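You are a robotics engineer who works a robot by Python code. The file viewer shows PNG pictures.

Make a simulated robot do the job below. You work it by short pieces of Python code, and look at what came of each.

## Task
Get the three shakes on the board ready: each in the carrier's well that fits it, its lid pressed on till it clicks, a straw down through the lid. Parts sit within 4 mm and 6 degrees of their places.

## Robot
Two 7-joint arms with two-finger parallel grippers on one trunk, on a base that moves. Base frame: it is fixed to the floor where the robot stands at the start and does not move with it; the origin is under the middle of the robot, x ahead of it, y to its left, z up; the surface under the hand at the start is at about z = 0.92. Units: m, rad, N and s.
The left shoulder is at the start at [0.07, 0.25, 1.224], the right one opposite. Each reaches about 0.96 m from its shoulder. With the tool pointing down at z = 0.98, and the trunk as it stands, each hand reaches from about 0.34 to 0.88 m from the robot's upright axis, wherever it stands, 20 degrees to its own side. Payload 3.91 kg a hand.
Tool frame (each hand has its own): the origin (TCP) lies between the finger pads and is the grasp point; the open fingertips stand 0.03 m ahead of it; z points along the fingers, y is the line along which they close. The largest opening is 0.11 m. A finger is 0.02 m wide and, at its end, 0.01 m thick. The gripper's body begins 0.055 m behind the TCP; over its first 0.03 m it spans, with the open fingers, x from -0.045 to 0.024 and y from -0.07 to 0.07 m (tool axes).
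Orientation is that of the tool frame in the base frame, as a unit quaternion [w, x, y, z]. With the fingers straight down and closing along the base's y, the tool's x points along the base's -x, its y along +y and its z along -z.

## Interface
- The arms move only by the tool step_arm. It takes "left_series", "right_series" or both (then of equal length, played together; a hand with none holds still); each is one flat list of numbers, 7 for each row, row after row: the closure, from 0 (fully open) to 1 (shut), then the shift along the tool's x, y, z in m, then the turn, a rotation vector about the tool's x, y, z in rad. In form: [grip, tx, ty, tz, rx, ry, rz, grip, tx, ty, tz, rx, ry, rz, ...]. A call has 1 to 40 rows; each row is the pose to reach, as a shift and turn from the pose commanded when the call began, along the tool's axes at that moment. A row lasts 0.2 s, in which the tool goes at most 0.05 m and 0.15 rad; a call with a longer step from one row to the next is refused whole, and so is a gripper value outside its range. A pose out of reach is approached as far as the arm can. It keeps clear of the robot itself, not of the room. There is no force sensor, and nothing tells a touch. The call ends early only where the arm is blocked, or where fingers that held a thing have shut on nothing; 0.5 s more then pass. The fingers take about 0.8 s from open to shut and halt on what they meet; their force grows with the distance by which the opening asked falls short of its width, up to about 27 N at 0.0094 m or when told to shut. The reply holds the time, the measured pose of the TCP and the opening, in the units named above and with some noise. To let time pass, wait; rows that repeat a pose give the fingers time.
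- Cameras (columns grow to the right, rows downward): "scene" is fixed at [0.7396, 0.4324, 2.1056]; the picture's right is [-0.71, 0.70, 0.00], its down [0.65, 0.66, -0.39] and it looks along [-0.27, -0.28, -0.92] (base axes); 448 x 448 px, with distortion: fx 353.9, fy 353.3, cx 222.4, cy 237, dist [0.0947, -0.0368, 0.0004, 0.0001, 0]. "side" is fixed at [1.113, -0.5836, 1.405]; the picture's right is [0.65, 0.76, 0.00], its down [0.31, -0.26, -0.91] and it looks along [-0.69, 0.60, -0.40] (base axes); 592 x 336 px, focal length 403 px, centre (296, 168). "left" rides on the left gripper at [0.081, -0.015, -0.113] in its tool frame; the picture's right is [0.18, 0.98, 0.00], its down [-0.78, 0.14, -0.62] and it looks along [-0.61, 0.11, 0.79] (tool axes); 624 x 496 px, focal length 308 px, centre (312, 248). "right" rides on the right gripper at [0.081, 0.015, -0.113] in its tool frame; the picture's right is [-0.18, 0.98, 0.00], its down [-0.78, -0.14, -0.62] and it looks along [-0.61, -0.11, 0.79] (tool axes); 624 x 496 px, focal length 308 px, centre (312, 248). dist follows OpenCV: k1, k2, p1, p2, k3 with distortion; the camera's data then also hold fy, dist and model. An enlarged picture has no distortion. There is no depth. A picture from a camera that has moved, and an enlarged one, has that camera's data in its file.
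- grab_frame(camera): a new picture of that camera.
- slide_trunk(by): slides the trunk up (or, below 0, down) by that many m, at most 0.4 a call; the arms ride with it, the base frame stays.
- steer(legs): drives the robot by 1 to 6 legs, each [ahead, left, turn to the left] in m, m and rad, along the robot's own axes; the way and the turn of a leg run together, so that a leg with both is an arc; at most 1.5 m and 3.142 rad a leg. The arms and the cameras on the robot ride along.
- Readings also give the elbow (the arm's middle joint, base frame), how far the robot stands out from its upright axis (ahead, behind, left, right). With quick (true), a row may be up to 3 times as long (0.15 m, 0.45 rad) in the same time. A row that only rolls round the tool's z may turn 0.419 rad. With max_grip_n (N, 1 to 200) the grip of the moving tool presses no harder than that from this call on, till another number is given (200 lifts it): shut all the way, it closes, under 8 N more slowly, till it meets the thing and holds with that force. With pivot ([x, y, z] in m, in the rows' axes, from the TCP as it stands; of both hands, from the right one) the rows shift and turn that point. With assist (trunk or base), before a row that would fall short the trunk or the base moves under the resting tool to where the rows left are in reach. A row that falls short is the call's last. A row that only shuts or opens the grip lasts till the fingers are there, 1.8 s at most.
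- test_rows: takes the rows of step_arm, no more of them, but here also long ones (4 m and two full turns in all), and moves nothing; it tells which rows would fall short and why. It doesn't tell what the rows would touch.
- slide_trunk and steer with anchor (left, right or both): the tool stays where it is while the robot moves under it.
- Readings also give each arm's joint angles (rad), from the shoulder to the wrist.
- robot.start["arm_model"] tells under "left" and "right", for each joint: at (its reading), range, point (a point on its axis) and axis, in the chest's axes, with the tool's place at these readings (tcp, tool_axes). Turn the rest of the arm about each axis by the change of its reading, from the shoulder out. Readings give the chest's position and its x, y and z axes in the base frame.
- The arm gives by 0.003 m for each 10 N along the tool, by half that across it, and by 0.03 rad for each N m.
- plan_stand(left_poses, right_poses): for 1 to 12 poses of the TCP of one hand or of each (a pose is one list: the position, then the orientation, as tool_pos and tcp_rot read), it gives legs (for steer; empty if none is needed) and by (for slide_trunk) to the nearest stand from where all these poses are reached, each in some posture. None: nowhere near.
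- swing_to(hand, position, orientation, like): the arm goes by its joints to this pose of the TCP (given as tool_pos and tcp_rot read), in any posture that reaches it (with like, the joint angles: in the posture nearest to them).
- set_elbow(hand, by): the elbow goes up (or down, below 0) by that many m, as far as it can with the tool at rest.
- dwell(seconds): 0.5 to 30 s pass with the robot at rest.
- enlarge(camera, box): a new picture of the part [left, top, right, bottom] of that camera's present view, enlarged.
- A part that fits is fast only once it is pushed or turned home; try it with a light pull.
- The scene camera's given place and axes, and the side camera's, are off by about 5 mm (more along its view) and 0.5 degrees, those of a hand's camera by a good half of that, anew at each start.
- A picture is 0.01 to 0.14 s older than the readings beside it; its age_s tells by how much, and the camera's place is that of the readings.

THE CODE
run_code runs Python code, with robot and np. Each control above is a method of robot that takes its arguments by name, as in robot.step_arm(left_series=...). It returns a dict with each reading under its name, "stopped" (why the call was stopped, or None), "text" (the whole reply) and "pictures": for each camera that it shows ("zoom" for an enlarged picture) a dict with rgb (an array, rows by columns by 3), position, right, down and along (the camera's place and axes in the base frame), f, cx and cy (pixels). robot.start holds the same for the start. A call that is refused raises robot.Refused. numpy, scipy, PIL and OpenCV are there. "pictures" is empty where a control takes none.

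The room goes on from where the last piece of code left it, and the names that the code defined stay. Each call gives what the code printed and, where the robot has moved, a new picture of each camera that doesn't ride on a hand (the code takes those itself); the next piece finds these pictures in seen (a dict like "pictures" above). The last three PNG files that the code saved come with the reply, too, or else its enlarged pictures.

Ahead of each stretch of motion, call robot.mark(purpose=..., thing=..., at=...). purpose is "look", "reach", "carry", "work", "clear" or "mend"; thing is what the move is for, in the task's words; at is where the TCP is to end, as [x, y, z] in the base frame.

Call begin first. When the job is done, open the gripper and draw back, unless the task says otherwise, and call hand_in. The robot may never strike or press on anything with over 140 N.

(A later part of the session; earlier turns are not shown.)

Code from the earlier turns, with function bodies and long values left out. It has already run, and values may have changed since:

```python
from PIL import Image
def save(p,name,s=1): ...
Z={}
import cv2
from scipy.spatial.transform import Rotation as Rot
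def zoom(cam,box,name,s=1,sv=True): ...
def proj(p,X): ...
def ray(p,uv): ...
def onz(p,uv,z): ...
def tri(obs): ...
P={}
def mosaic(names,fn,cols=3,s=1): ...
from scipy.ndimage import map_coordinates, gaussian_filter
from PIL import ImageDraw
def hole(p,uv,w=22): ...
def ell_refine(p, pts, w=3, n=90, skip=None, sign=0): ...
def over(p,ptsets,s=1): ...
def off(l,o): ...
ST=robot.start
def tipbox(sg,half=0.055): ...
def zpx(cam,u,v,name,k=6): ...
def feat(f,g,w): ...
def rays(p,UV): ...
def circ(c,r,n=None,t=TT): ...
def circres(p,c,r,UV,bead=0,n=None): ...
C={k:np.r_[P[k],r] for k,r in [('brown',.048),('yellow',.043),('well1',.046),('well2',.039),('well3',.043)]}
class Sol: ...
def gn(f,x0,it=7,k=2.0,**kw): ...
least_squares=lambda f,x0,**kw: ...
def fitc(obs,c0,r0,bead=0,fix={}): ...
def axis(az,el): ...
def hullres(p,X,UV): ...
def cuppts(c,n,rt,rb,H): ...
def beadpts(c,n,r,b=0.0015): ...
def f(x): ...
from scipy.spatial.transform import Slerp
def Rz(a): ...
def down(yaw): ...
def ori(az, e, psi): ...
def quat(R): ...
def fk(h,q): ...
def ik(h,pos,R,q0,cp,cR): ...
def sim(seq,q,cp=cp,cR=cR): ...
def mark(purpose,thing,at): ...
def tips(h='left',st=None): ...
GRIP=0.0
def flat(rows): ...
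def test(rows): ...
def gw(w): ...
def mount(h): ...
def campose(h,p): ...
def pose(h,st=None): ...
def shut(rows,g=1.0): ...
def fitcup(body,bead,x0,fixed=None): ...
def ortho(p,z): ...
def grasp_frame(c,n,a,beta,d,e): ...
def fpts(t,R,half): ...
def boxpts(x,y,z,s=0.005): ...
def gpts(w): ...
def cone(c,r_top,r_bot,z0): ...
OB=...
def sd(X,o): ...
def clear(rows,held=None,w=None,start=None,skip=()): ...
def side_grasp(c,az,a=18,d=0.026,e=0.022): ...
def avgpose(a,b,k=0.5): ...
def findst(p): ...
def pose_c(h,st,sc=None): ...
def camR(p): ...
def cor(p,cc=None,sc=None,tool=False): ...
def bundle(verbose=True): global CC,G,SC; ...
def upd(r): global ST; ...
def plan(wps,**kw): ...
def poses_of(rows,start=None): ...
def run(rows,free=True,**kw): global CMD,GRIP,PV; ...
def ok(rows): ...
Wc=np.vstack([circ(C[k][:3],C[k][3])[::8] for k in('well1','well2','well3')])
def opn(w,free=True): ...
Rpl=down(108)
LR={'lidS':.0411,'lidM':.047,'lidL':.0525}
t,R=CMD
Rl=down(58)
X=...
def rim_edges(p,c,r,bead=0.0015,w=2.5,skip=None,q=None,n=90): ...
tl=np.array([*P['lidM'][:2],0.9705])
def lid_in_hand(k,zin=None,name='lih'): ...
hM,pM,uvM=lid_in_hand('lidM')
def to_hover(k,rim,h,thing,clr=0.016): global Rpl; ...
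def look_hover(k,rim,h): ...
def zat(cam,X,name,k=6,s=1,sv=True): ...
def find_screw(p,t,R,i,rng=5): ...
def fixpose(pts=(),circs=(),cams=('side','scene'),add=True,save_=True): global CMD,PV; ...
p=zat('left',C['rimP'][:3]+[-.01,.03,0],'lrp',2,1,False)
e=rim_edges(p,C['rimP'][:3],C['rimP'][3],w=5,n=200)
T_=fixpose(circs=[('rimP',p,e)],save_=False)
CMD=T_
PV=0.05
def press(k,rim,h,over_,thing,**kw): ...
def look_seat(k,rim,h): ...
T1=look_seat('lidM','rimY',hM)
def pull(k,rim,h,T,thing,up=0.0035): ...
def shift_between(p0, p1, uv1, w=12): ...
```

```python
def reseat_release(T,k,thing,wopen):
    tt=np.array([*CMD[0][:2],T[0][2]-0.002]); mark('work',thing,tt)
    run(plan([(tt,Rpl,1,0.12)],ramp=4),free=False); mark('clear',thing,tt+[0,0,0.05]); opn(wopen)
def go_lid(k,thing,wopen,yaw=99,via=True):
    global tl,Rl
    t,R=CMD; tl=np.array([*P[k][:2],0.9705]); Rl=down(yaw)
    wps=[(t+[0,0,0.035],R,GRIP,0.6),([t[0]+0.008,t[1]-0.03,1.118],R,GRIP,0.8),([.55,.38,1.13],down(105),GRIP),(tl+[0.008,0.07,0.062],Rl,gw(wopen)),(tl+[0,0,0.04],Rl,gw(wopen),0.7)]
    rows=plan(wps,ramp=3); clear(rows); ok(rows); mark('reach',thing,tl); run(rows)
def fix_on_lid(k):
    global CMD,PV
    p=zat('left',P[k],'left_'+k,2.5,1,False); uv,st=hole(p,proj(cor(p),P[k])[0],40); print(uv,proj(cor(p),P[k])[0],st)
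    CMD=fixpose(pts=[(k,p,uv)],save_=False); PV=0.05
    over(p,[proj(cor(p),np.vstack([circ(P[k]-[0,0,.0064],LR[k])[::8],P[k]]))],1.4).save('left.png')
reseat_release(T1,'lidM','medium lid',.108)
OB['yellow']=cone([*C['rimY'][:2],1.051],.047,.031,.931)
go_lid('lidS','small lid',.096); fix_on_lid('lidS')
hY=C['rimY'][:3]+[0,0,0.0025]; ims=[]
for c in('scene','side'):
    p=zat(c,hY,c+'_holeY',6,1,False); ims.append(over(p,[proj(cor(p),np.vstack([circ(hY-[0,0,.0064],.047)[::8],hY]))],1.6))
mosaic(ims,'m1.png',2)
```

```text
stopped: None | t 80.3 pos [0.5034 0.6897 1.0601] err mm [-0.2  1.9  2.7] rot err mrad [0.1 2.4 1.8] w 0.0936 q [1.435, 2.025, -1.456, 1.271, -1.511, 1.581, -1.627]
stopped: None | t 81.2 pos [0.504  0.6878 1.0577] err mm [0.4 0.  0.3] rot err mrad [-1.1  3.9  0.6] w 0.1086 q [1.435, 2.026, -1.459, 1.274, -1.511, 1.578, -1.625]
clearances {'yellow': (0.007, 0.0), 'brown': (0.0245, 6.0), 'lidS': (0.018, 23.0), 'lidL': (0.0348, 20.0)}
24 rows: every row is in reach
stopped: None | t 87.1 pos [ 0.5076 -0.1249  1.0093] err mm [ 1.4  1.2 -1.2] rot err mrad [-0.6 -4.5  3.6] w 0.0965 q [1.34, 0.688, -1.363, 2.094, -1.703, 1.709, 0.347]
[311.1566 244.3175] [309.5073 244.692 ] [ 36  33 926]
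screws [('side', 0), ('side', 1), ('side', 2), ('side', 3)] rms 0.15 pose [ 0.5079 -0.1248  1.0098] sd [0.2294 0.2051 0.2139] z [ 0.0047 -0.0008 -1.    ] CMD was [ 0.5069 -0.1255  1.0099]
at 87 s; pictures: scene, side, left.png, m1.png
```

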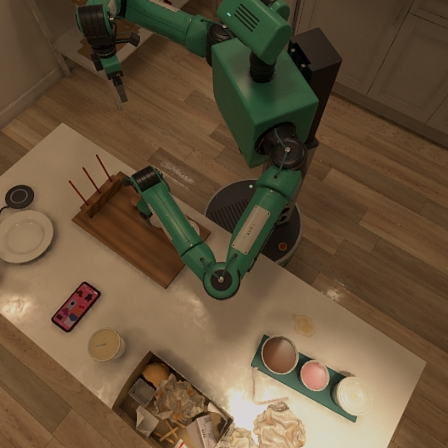

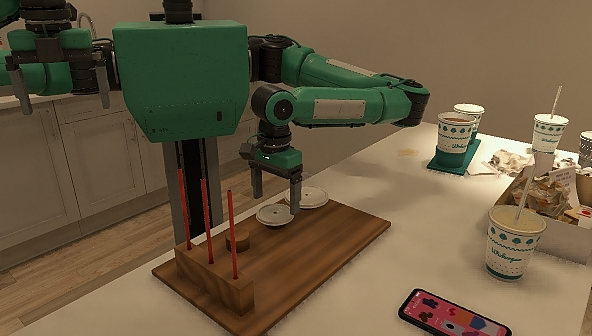

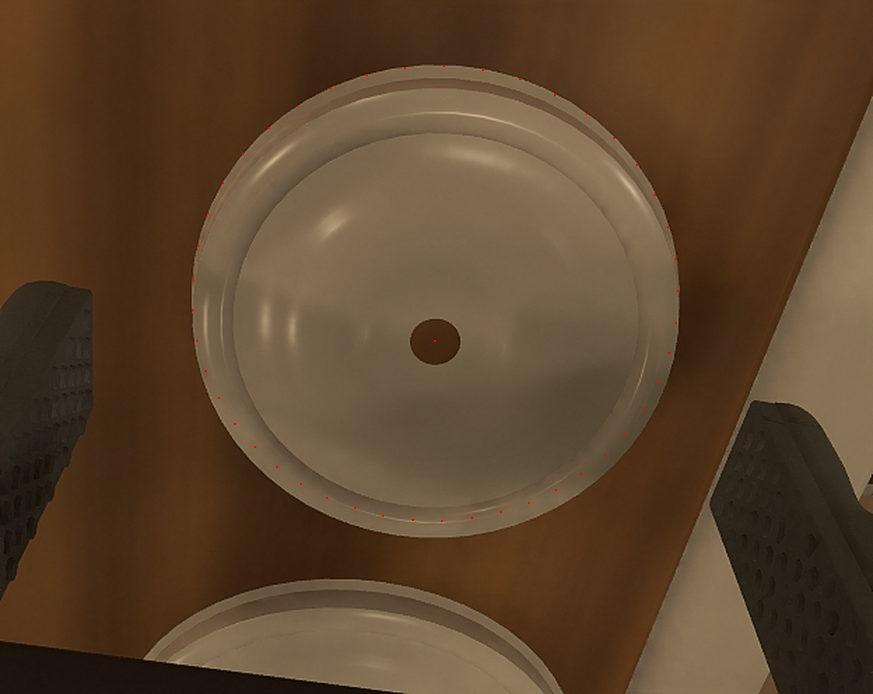

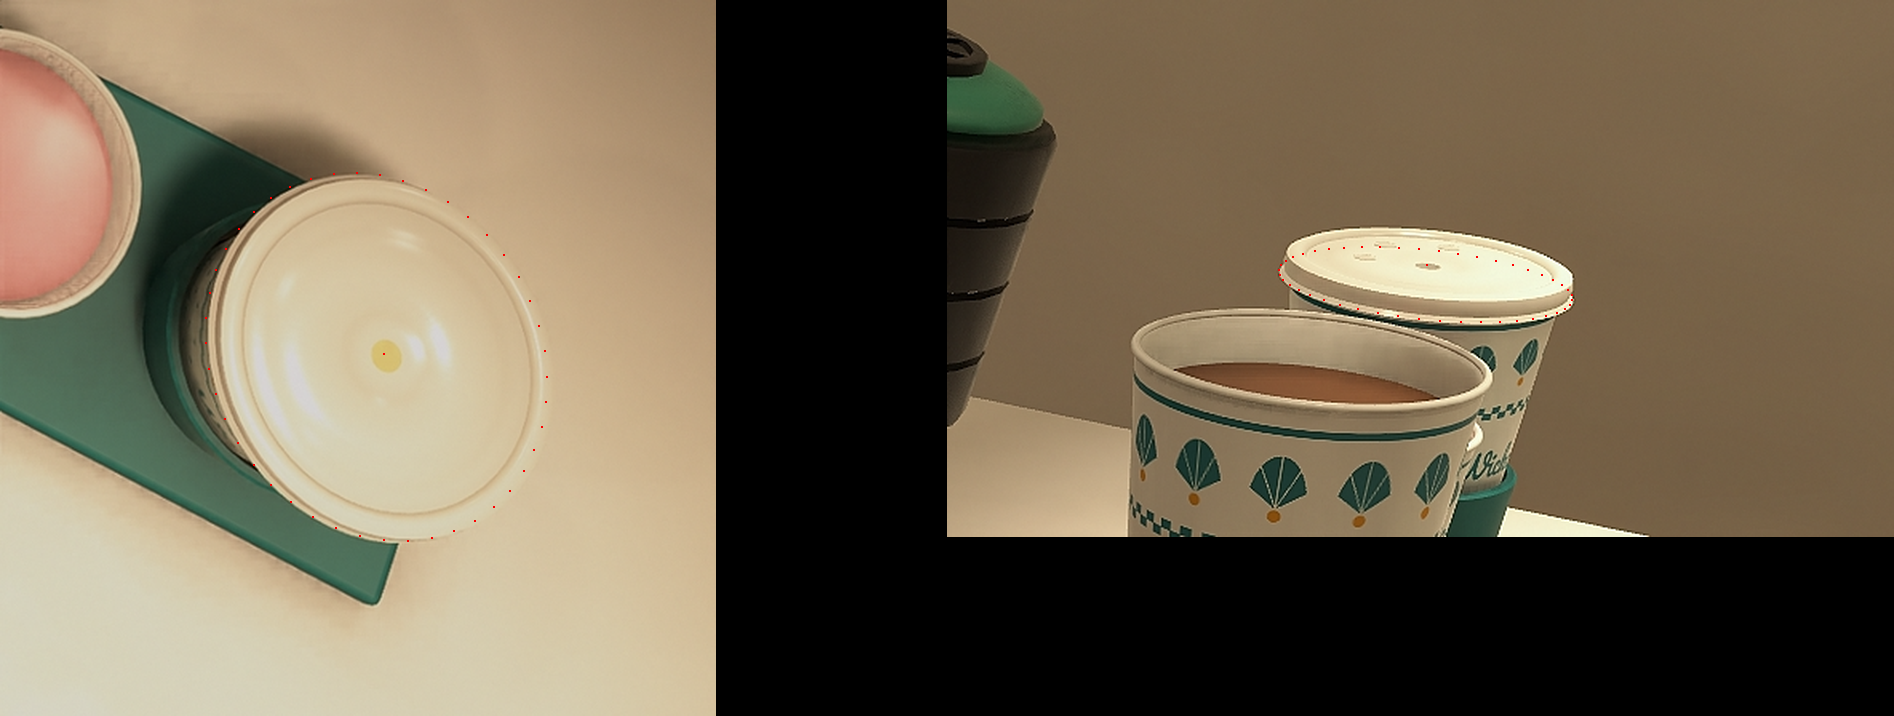

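```python
run(shut(plan([(tl,Rl,GRIP,0.35)])),max_grip_n=18)
hS,_,_=lid_in_hand('lidS'); assert 0.079<ST['left_gripper_width']<0.084 and np.abs(hS[:2]).max()<0.004
def to_hover(k,rim,h,thing,clr=0.016):
    global Rpl
    t,R=CMD; Rpl=down(108); c=C[rim][:3]; th=c+[0,0,0.0015+clr+0.0064]-Rpl@h
    held=np.vstack([circ(h+[0,0,.0064],LR[k])[::6]])
    wps=[(t+[0,0.001,0.03],R,1,0.5),(t+[0.025,0.11,0.10],Slerp([0,1],Rot.from_matrix([R,Rpl]))(0.15).as_matrix(),1,0.9)]
    if rim!='rimB': wps+=[([0.55,0.39,1.13],Rpl,1,0.9),([th[0]+0.003,th[1]-0.012,1.115],Rpl,1,0.8)]
    else: wps+=[(th+[-0.003,-0.06,0.018],Rpl,1,0.9)]
    rows=plan(wps+[(th,Rpl,1,0.4)],ramp=4); OB.pop(k,None); clear(rows,held,2*LR[k]); ok(rows)
    mark('carry',thing,th-[0,0,clr+0.005]); run(rows)
to_hover('lidS','rimP',hS,'small lid'); h2,_,_=lid_in_hand('lidS',hS[2])
CMD=fixpose(); PV=0.05; print('lid centre',CMD[0]+CMD[1]@hS,C['rimP'])
t,R=CMD; X=np.vstack([circ(C[r_][:3],C[r_][3])[::6] for r_ in('rimB','rimP')]); Lc=t+circ(hS+[0,0,.0064],.0411)[::6]@R.T
p=zoom('left',[150,0,470,255],'l',1,False); p['st']=ST; over(p,[proj(cor(p),X),proj(cor(p),Lc),proj(cor(p),Wc)],1.6).save('l2.png')
```

```text
stopped: None | t 88.9 pos [ 0.5062 -0.1268  0.9709] err mm [ 0.  -0.8  0.4] rot err mrad [ 3.2  2.  -3.9] w 0.084 q [1.281, 0.684, -1.405, 2.08, -1.778, 1.663, 0.332]
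hole in hand [-0.0015  0.0001  0.0108] [309.2589 249.2018] [ 30  24 560]
Traceback (most recent call last):
  File "code60", line 3, in <module>
    hS,_,_=lid_in_hand('lidS'); assert 0.079<ST['left_gripper_width']<0.084 and np.abs(hS[:2]).max()<0.004
                                       ^^^^^^^^^^^^^^^^^^^^^^^^^^^^^^^^^^^^^^^^^^^^^^^^^^^^^^^^^^^^^^^^^^^
AssertionError
at 89 s; pictures: scene, side, left.png
```

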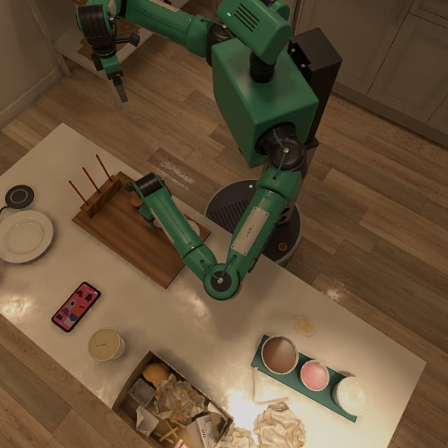

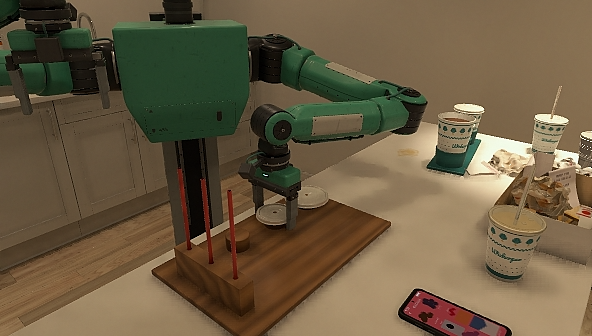

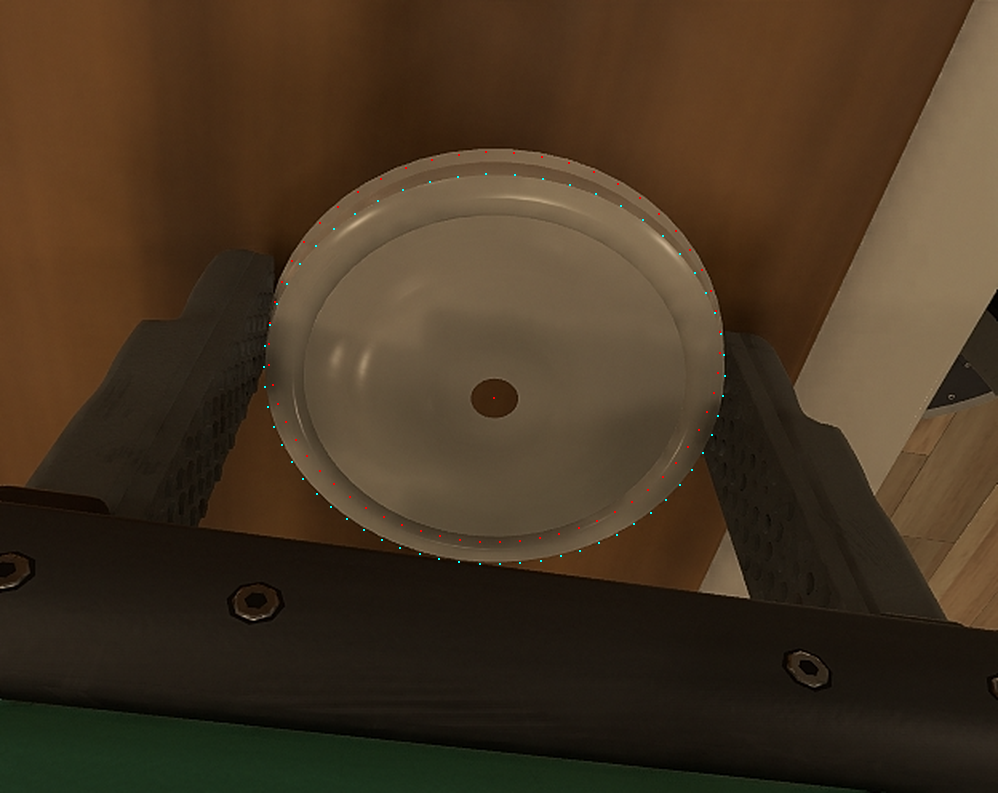

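```python
T_=fixpose(save_=False)
p=zat('side',P['lidS']-[0,0,0.01],'a',6,1,False)
X=np.vstack([circ(P['lidS']-[0,0,.0064],.0411)[::6],P['lidS']]); X2=circ(P['lidS']+[0,0,.0012],.0403)[::6]
mosaic([over(q,[proj(cor(q),X),proj(cor(q),X2)],1.6) for q in(Z['side_lidS'],p)],'m1.png',2)
hS,_,_=lid_in_hand('lidS',(T_[1].T@(P['lidS']-T_[0]))[2]); print(T_[1].T@(P['lidS']-T_[0]))
```

```text
screws [('side', 0), ('side', 1), ('side', 2)] rms 0.29 pose [ 0.5061 -0.1269  0.9708] sd [0.5104 0.3995 0.3467] z [-0.0018  0.0032 -1.    ] CMD was [ 0.5061 -0.1262  0.9706]
hole in hand [-0.0014  0.0001  0.0107] [309.2589 249.2018] [ 30  24 560]
[-0.0008 -0.0001  0.0107]
at 89 s; pictures: m1.png, left.png
```

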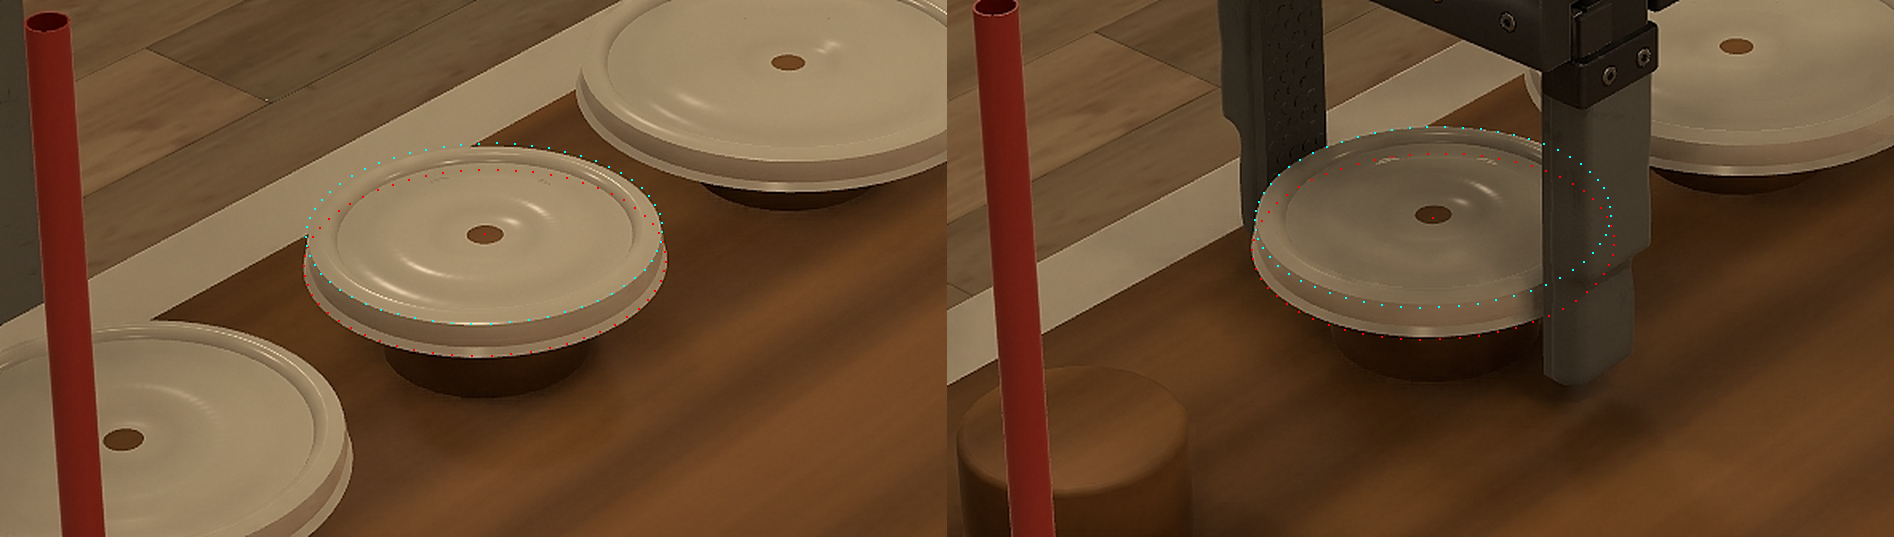

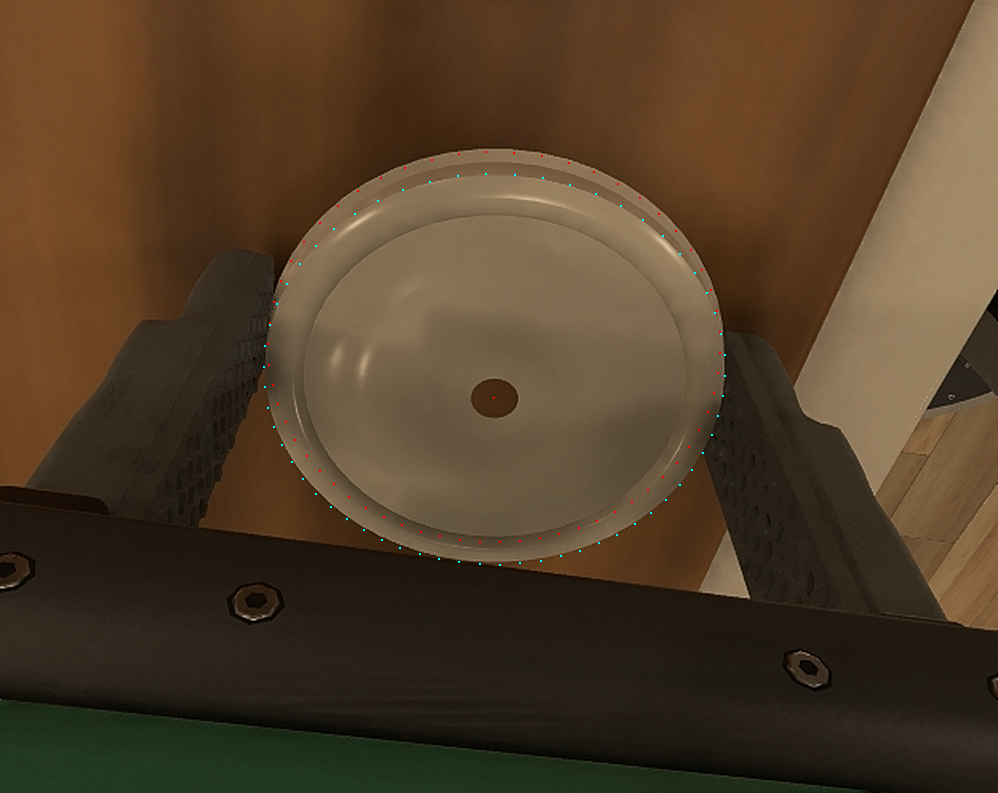

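```python
hS=np.array([-0.001,0.0001,0.010])
def to_hover(k,rim,h,thing,clr=0.016):
    global Rpl
    t,R=CMD; Rpl=down(108); c=C[rim][:3]; th=c+[0,0,0.0015+clr+0.0064]-Rpl@h
    held=np.vstack([circ(h+[0,0,.0064],LR[k])[::6]])
    wps=[(t+[0,0.001,0.03],R,1,0.5),(t+[0.025,0.11,0.10],Slerp([0,1],Rot.from_matrix([R,Rpl]))(0.15).as_matrix(),1,0.9)]
    if rim!='rimB': wps+=[([0.55,0.39,1.13],Rpl,1,0.9),([th[0]+0.003,th[1]-0.012,1.115],Rpl,1,0.8)]
    else: wps+=[(th+[-0.003,-0.06,0.018],Rpl,1,0.9)]
    rows=plan(wps+[(th,Rpl,1,0.4)],ramp=4); OB.pop(k,None); clear(rows,held,2*LR[k]); ok(rows)
    mark('carry',thing,th-[0,0,clr+0.005]); run(rows)
to_hover('lidS','rimP',hS,'small lid'); h2,_,_=lid_in_hand('lidS',hS[2])
CMD=fixpose(); PV=0.05; print('lid centre',CMD[0]+CMD[1]@hS,C['rimP'])
t,R=CMD; X=np.vstack([circ(C[r_][:3],C[r_][3])[::6] for r_ in('rimB','rimP')]); Lc=t+circ(hS+[0,0,.0064],.0411)[::6]@R.T
p=zoom('left',[150,0,470,255],'l',1,False); p['st']=ST; over(p,[proj(cor(p),X),proj(cor(p),Lc),proj(cor(p),Wc)],1.6).save('l2.png')
```

```text
clearances {'pink': (0.0019, 26.0), 'yellow': (0.0183, 24.5), 'brown': (0.0181, 23.0), 'lidL': (0.015, 0.0), 'table': (0.0258, 0.0)}
27 rows: every row is in reach
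stopped: None | t 95.4 pos [0.5378 0.5847 1.0557] err mm [ 0.9 -1.   0.2] rot err mrad [-0.   3.1 -3.5] w 0.0839 q [1.447, 2.014, -1.459, 1.555, -1.52, 1.573, -1.337]
hole in hand [-0.0108 -0.0012  0.01  ] [304.9506 275.7413] [ 60   9 344]
screws [('side', 0), ('side', 1), ('side', 2), ('side', 3)] rms 0.14 pose [0.5378 0.5846 1.0552] sd [0.3479 0.6179 0.241 ] z [-0.0032  0.     -1.    ] CMD was [0.5373 0.5852 1.0556]
lid centre [0.5374 0.5855 1.0452] [0.5365 0.5866 1.0216 0.0376]
at 95 s; pictures: scene, side, left.png, screws.png, l2.png
```

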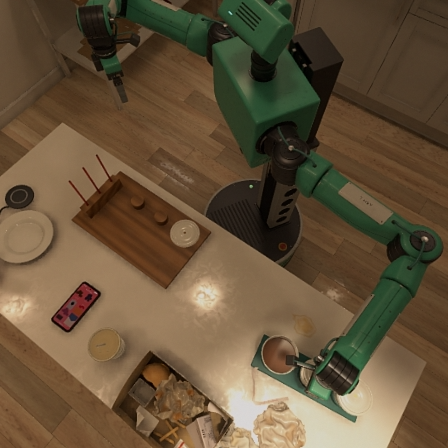

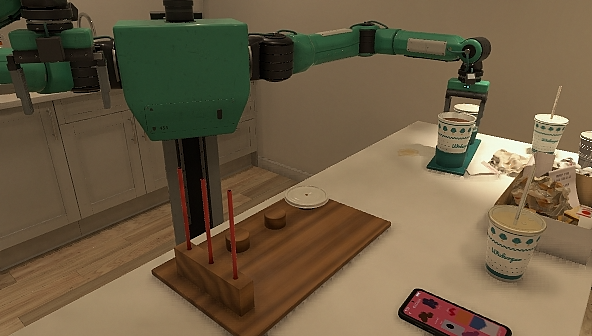

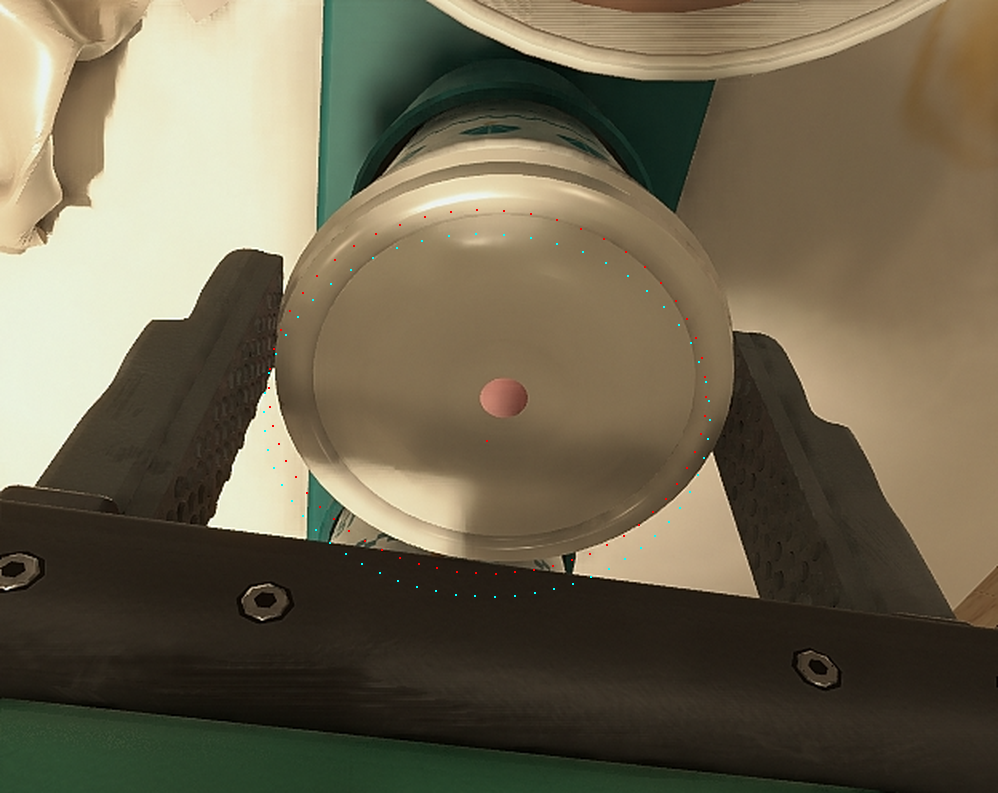

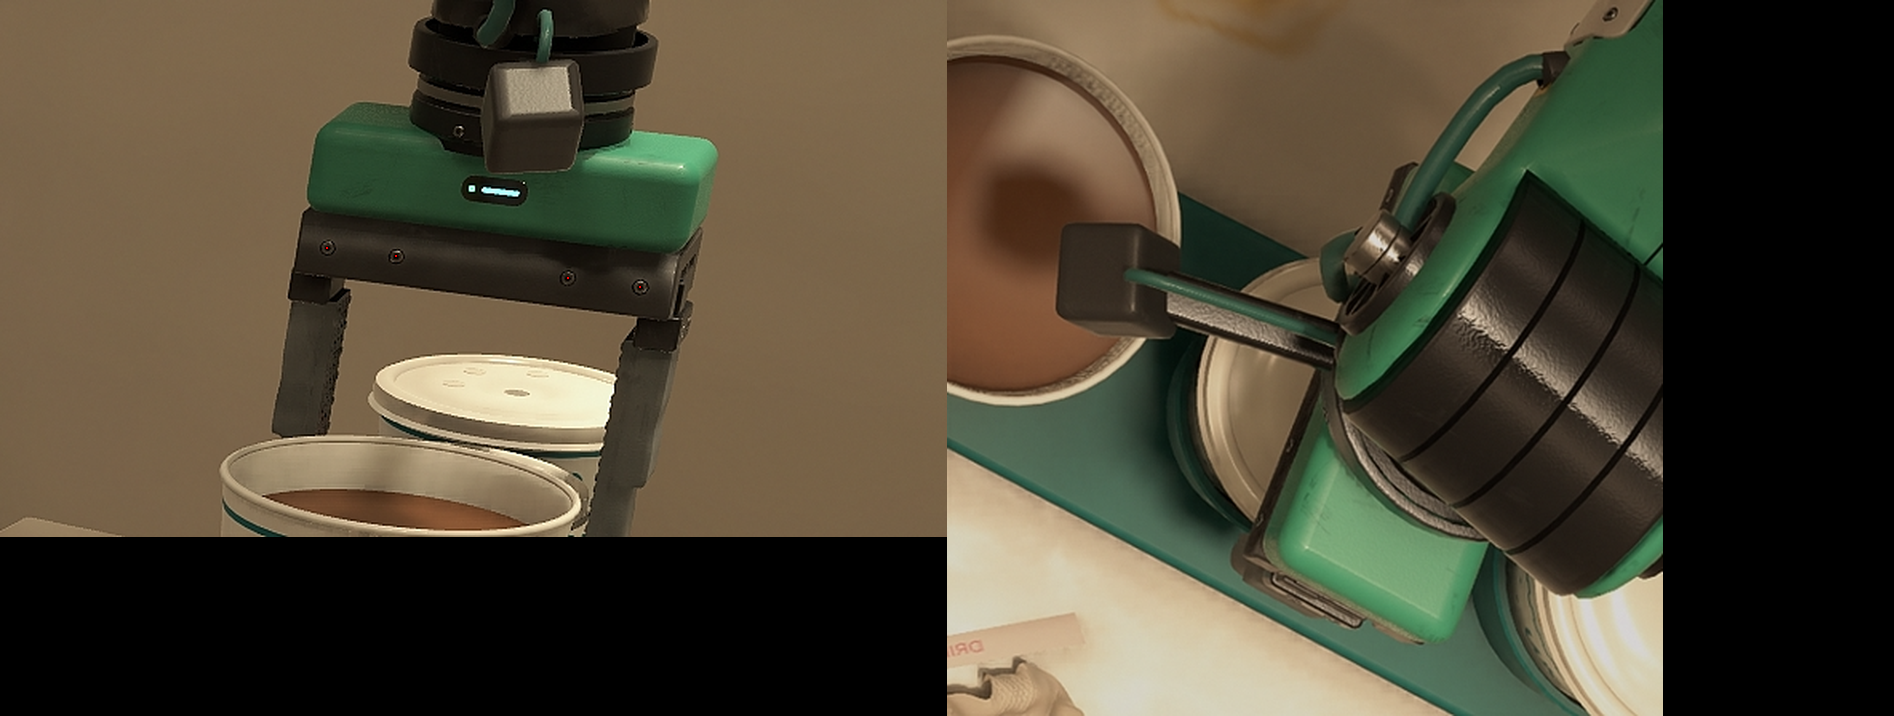

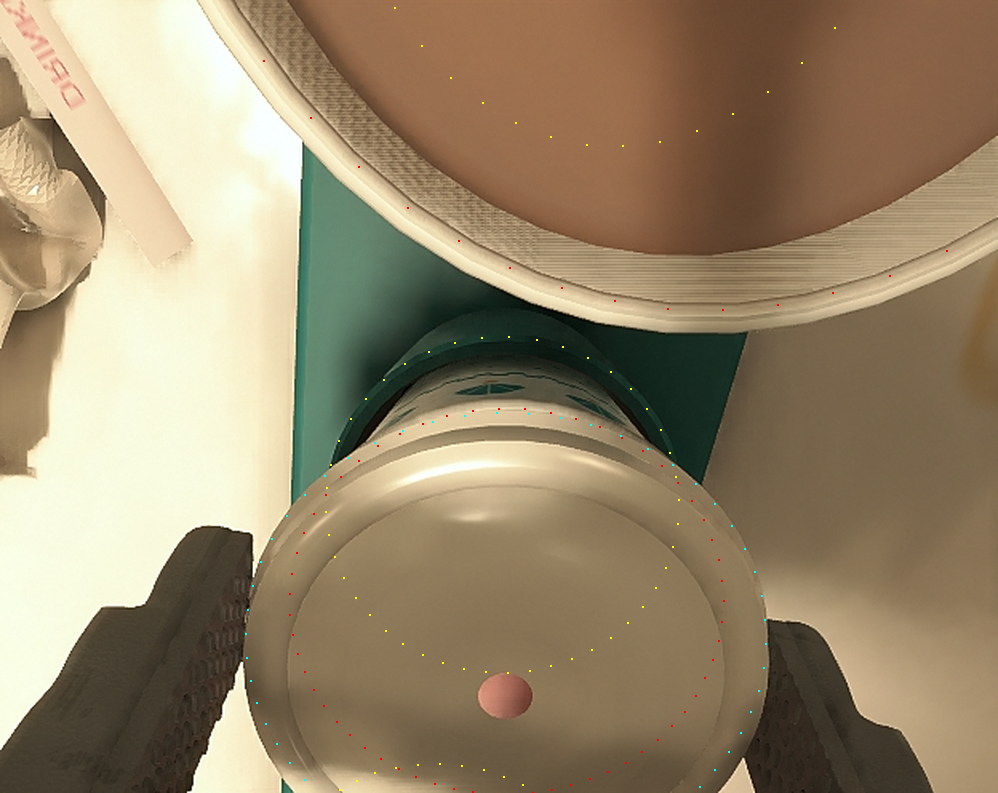

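```python
def hole(p,uv,w=22):
    u,v=int(uv[0]),int(uv[1]); a=p['rgb'][v-w:v+w+1,u-w:u+w+1].astype(float)+5
    a=gaussian_filter(a,(.6,.6,0)); ch=a/a.sum(2,keepdims=True); d=np.linalg.norm(ch-np.median(ch.reshape(-1,3),0),axis=2)
    m=(d>0.45*np.percentile(d,98.5)).astype(np.uint8); n,lab,st,c=cv2.connectedComponentsWithStats(m); i=1+np.argmax(st[1:,4])
    return np.array([c[i][0]+u-w+0.5,c[i][1]+v-w+0.5]),st[i,2:5]
lid_in_hand('lidS',hS[2])
e=np.array([(220,30),(270,105),(330,168),(400,228),(480,279),(560,312),(640,330),(720,333),(800,324),(880,302),(960,268)])/1.6
CMD=fixpose(circs=[('rimB',Z['l'],e)],add=False,save_=False); print('lid centre',CMD[0]+CMD[1]@hS,C['rimP'])
assert np.linalg.norm((CMD[0]+CMD[1]@hS-C['rimP'][:3])[:2])<0.003
press('lidS','rimP',hS,0.008,'small lid',max_grip_n=25); T1=look_seat('lidS','rimP',hS)
```

```text
hole in hand [-0.001   0.0001  0.01  ] [315.5397 248.8971] [ 29  24 554]
screws [('side', 0), ('side', 1), ('side', 2), ('side', 3)] rms 0.16 pose [0.538  0.5843 1.0553] sd [0.2074 0.2258 0.2085] z [-0.0032  0.0001 -1.    ] CMD was [0.5378 0.5846 1.0552]
lid centre [0.5375 0.5852 1.0453] [0.5365 0.5866 1.0216 0.0376]
stopped: None | t 97.0 pos [0.5375 0.5864 1.0344] err mm [0.6 0.7 7.3] rot err mrad [ 3.7 -2.5  4.5] w 0.0839 q [1.436, 2.014, -1.515, 1.55, -1.513, 1.501, -1.337]
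seat guess [0.5369 0.5857 1.0351]
screws [('side', 0), ('side', 1), ('side', 2), ('side', 3)] rms 0.15 pose [0.5375 0.5863 1.0335] sd [0.3485 0.6187 0.2509] z [ 0.0024  0.0038 -1.    ] CMD was [0.5369 0.5857 1.0271]
hole in hand [-0.001  0.     0.01 ] [312.0018 251.3416] [ 30  25 562]
lid hole (if no slip) [0.5372 0.5872 1.0235] above rim [0.6625 0.5922 1.9477]
at 97 s; pictures: scene, side, left.png, a.png
```

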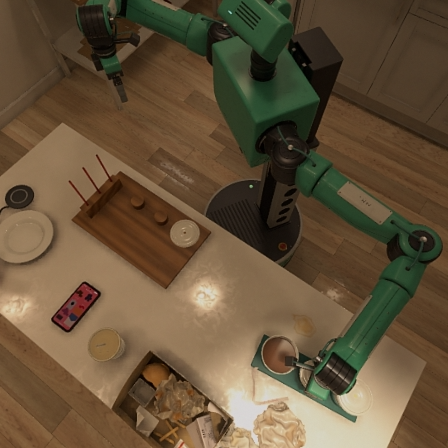

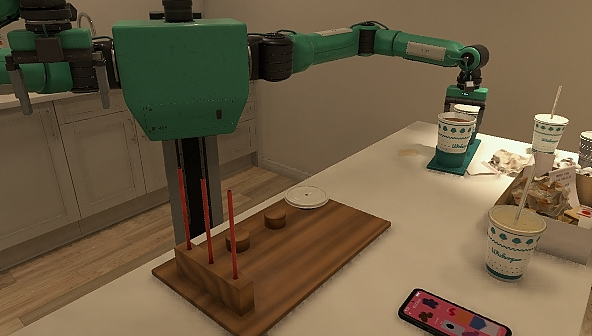

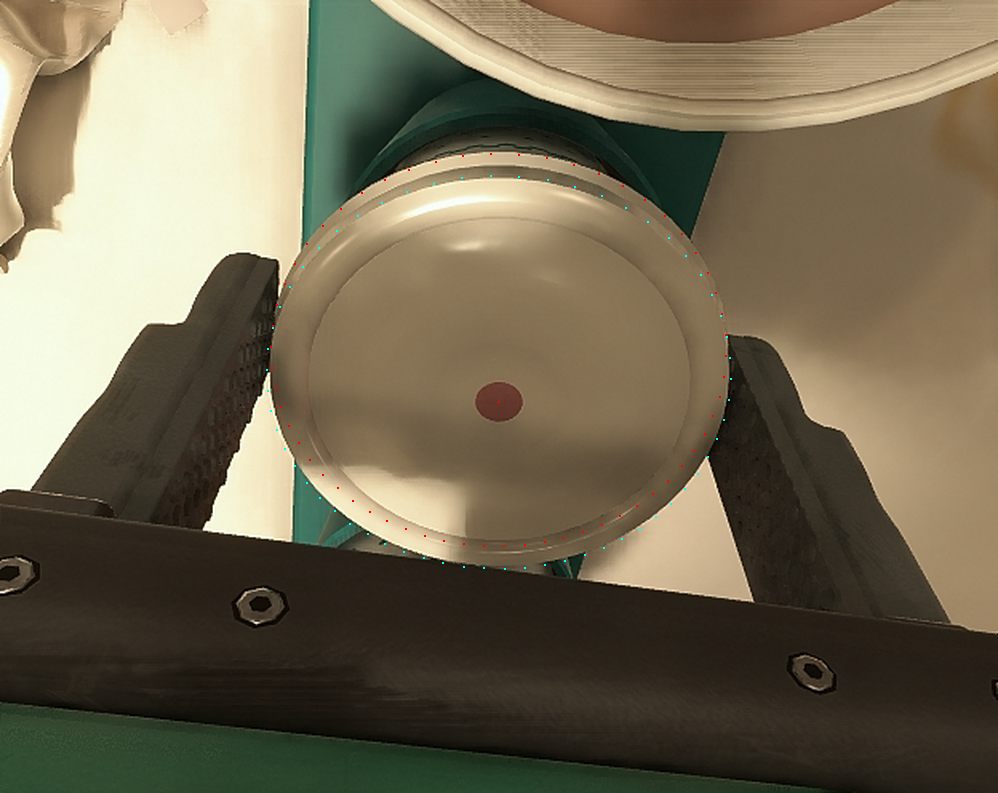

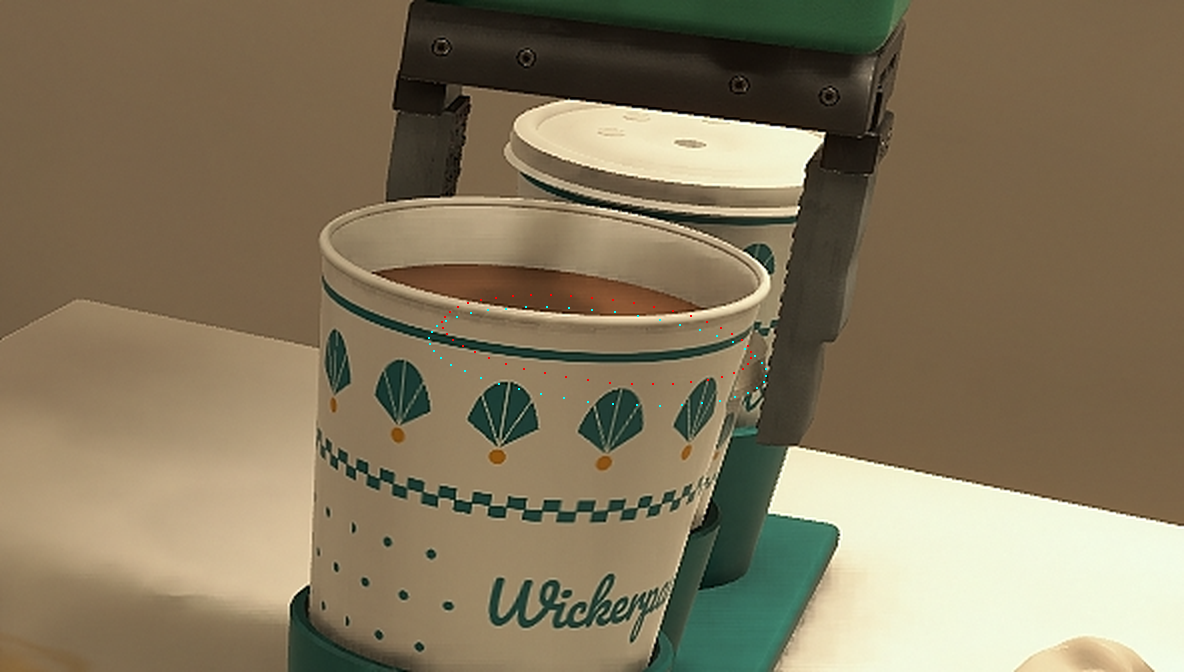

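```python
T2=pull('lidS','rimP',hS,T1,'small lid',0.0045)
```

```text
stopped: None | t 98.0 pos [0.5362 0.5866 1.0391] err mm [-0.7  0.9  1.1] rot err mrad [1.4 5.2 6.2] w 0.0839 q [1.429, 2.016, -1.497, 1.555, -1.511, 1.52, -1.333]
screws [('side', 0), ('side', 1), ('side', 2), ('side', 3)] rms 0.13 pose [0.5365 0.5866 1.0381] sd [0.3498 0.6194 0.2497] z [-0.0053  0.0015 -1.    ] CMD was [0.5369 0.5857 1.038 ]
hand rose mm [-1.0125  0.324   4.5843]
at 98 s; pictures: scene, side, m1.png, m2.png
```

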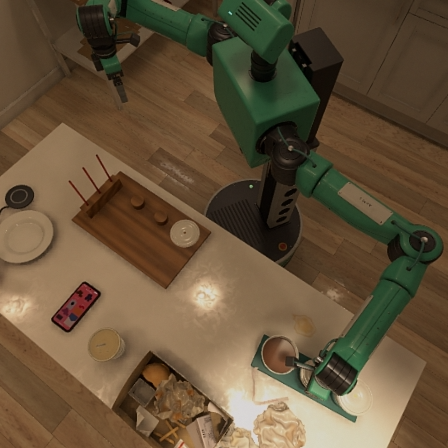

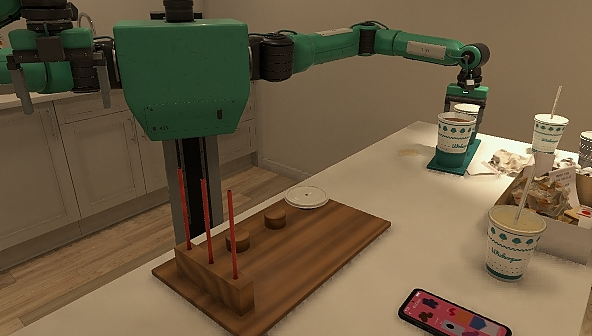

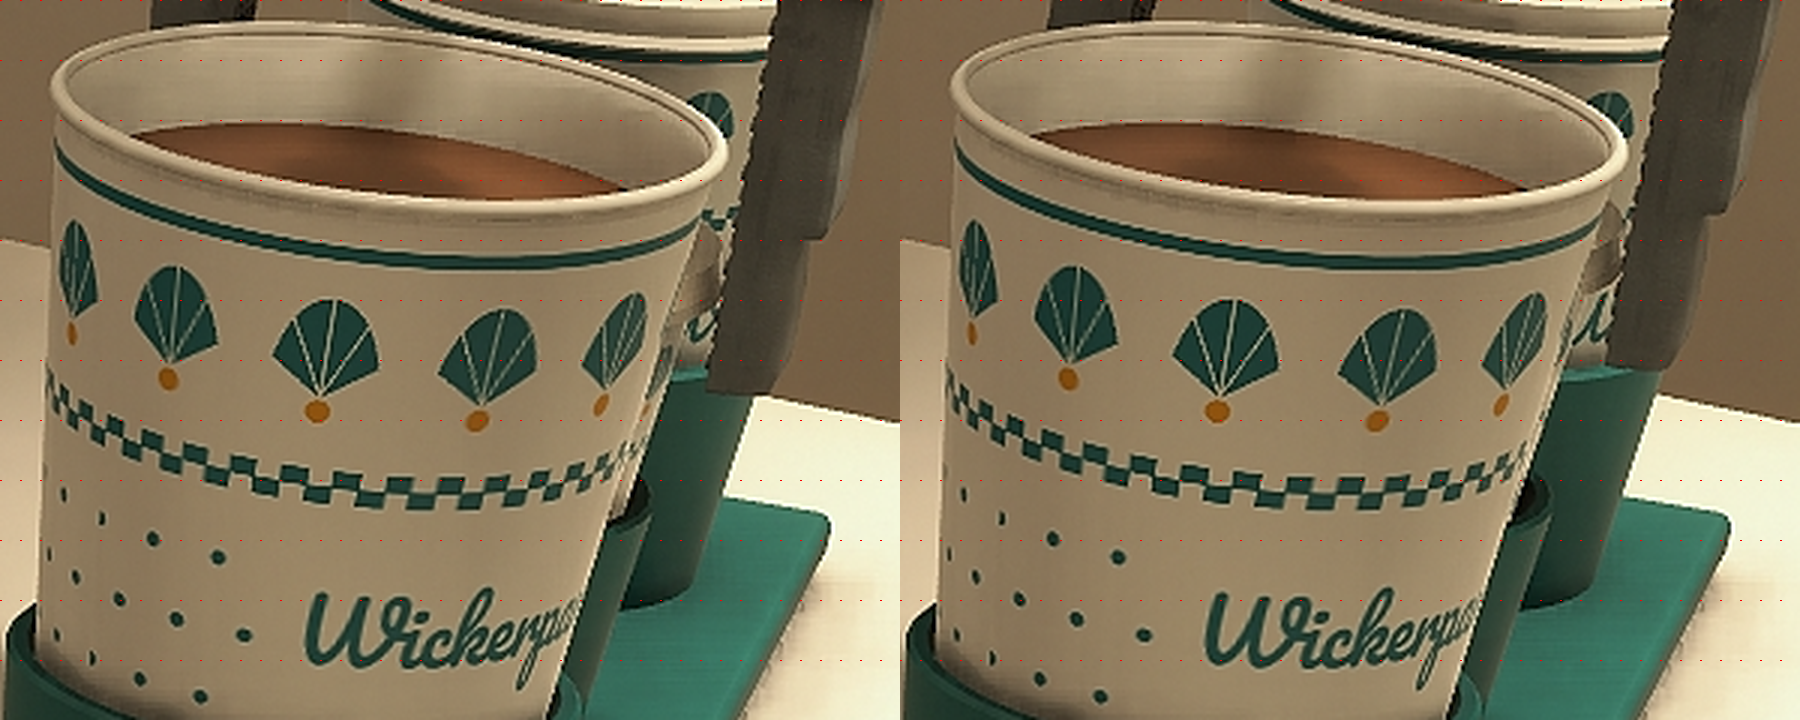

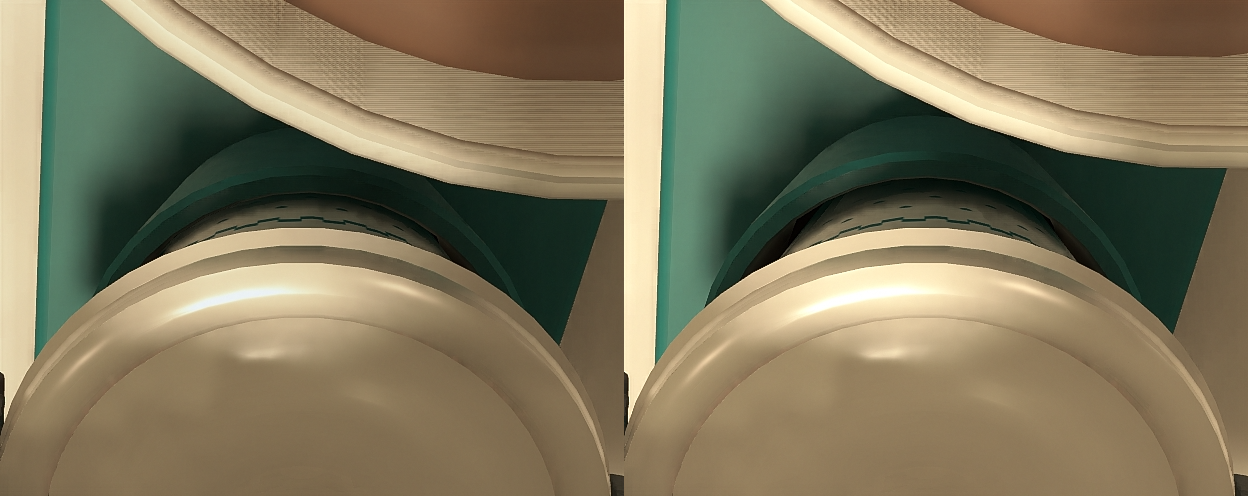

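```python
reseat_release(T1,'lidS','small lid',.11)
OB['pink']=cone([*C['rimP'][:2],1.026],.0411,.027,.931)
t,R=CMD; tl=np.array([*P['lidL'][:2],0.9705]); Rl=down(99)
rows=plan([(t+[0,0,0.045],R,0,0.6),([t[0]+0.005,t[1]-0.018,1.116],R,0,0.8),([.55,.40,1.128],down(105),0),(tl+[0.008,0.07,0.062],Rl,0),(tl+[0,0,0.034],Rl,0,0.7)],ramp=3); clear(rows); ok(rows)
mark('reach','large lid',tl); run(rows); fix_on_lid('lidL')
hP=C['rimP'][:3]+[0,0,0.0025]
p=zat('scene',hP,'scene_holeP',6,1,False); over(p,[proj(cor(p),np.vstack([circ(hP-[0,0,.0064],.0411)[::8],hP,circ(C['rimB'][:3],C['rimB'][3])[::8]])),proj(cor(p),Wc)],1.8).save('m1.png')
```

```text
stopped: None | t 98.6 pos [0.537  0.585  1.0348] err mm [ 0.1 -0.7  3.3] rot err mrad [3.7 1.5 3.8] w 0.0839 q [1.428, 2.018, -1.51, 1.557, -1.511, 1.503, -1.332]
stopped: None | t 99.2 pos [0.5367 0.5874 1.0326] err mm [-0.2  1.7  1.1] rot err mrad [3.2 1.8 3.9] w 0.1097 q [1.428, 2.018, -1.511, 1.557, -1.511, 1.501, -1.333]
clearances {'pink': (0.0138, 0.0), 'brown': (0.0207, 4.5), 'well2': (0.0348, 0.0), 'lidL': (0.011, 19.0)}
20 rows: every row is in reach
stopped: None | t 104.3 pos [ 0.4884 -0.0161  1.0066] err mm [-0.   1.5  2.1] rot err mrad [ 3.5 -1.5  1.8] w 0.1097 q [1.299, 0.993, -1.342, 2.313, -1.684, 1.672, 0.267]
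[312.4219 248.4273] [313.4961 245.8144] [ 37  33 935]
screws [('side', 0), ('side', 1), ('side', 2), ('side', 3)] rms 0.21 pose [ 0.4884 -0.0167  1.0067] sd [0.2184 0.2234 0.2163] z [ 0.0015  0.0032 -1.    ] CMD was [ 0.4884 -0.0169  1.0055]
at 104 s; pictures: scene, side, left.png, m1.png
```

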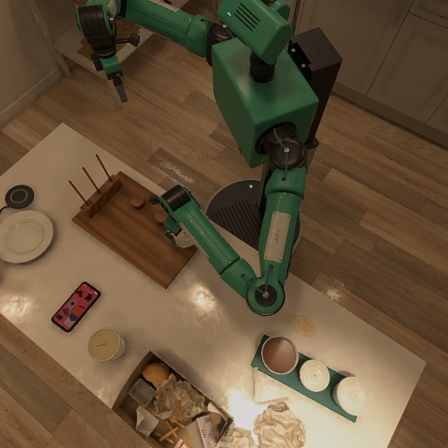

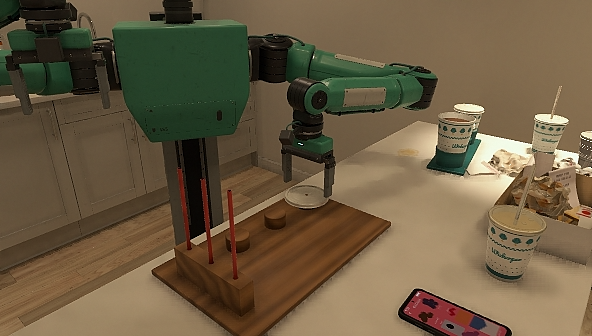

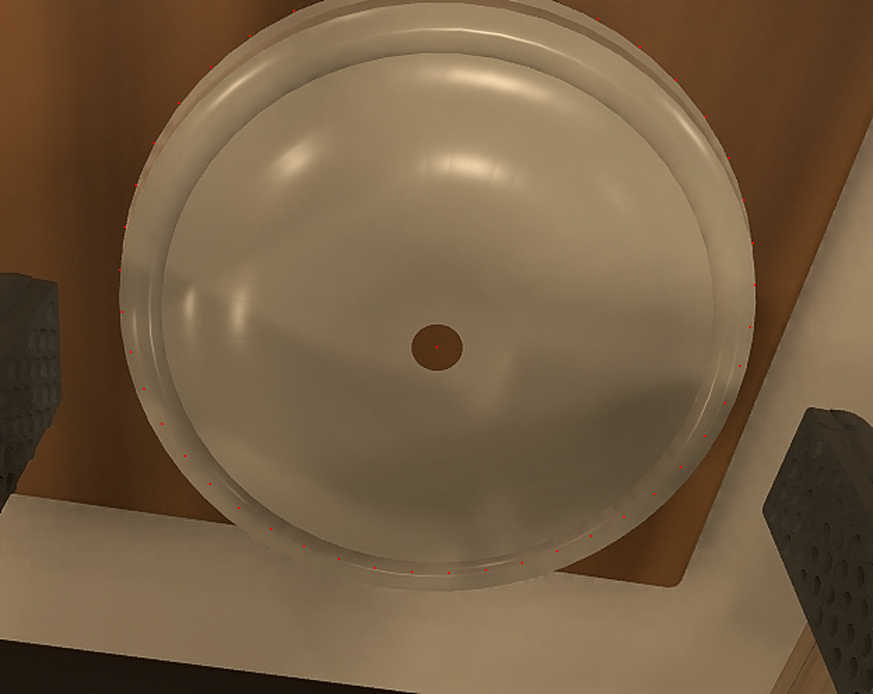

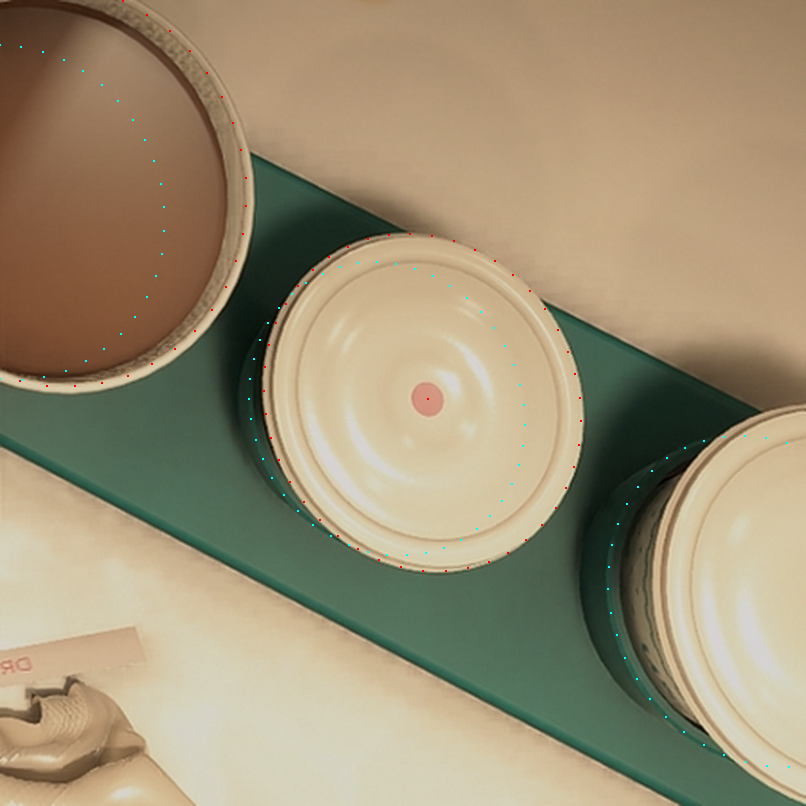

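```python
run(plan([(tl,Rl,0,0.2)],ramp=4))
h0,_,_=lid_in_hand('lidL'); assert np.abs(h0[:2]).max()<0.0025
run([[1,0,0,0,0,0,0]],max_grip_n=18)
T_=fixpose(save_=False)
p=zat('side',P['lidL']-[0,0,0.01],'a',6,1,False)
X=np.vstack([circ(P['lidL']-[0,0,.0064],.0525)[::6],P['lidL']]); X2=circ(P['lidL']+[0,0,.0012],.0516)[::6]
mosaic([over(q,[proj(cor(q),X),proj(cor(q),X2)],1.6) for q in(Z['side_lidL'],p)],'m1.png',2)
hL,pL,uvL=lid_in_hand('lidL',(T_[1].T@(P['lidL']-T_[0]))[2])
uv,st=hole(p,proj(cor(p),P['lidL'])[0],18); Xh,e=tri([(cor(p),uv),(cor(pL),uvL)]); print(Xh,e,T_[1].T@(Xh-T_[0]))
```

```text
stopped: None | t 105.7 pos [ 0.4886 -0.0171  0.9694] err mm [ 0.1  0.5 -1.1] rot err mrad [ 3.  -1.2  1.7] w 0.1097 q [1.243, 0.993, -1.403, 2.297, -1.778, 1.609, 0.255]
hole in hand [0.0001 0.0006 0.0093] [313.1856 247.3259] [ 29  25 563]
stopped: None | t 106.4 pos [ 0.4882 -0.0174  0.9701] err mm [-0.2  0.1 -0.3] rot err mrad [2.8 1.8 1.3] w 0.1076 q [1.243, 0.991, -1.401, 2.295, -1.775, 1.611, 0.253]
screws [('side', 0), ('side', 1), ('side', 2), ('side', 3)] rms 0.18 pose [ 0.4888 -0.0173  0.9691] sd [0.5036 0.4509 0.3285] z [-0.0016  0.0032 -1.    ] CMD was [ 0.4884 -0.0175  0.9703]
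hole in hand [-0.0003  0.      0.009 ] [312.8993 250.4144] [ 30  25 561]
[ 0.4887 -0.0169  0.9599] [0.0, 0.0] [-0.0004  0.0001  0.0092]
at 106 s; pictures: scene, side, m1.png, left.png
```

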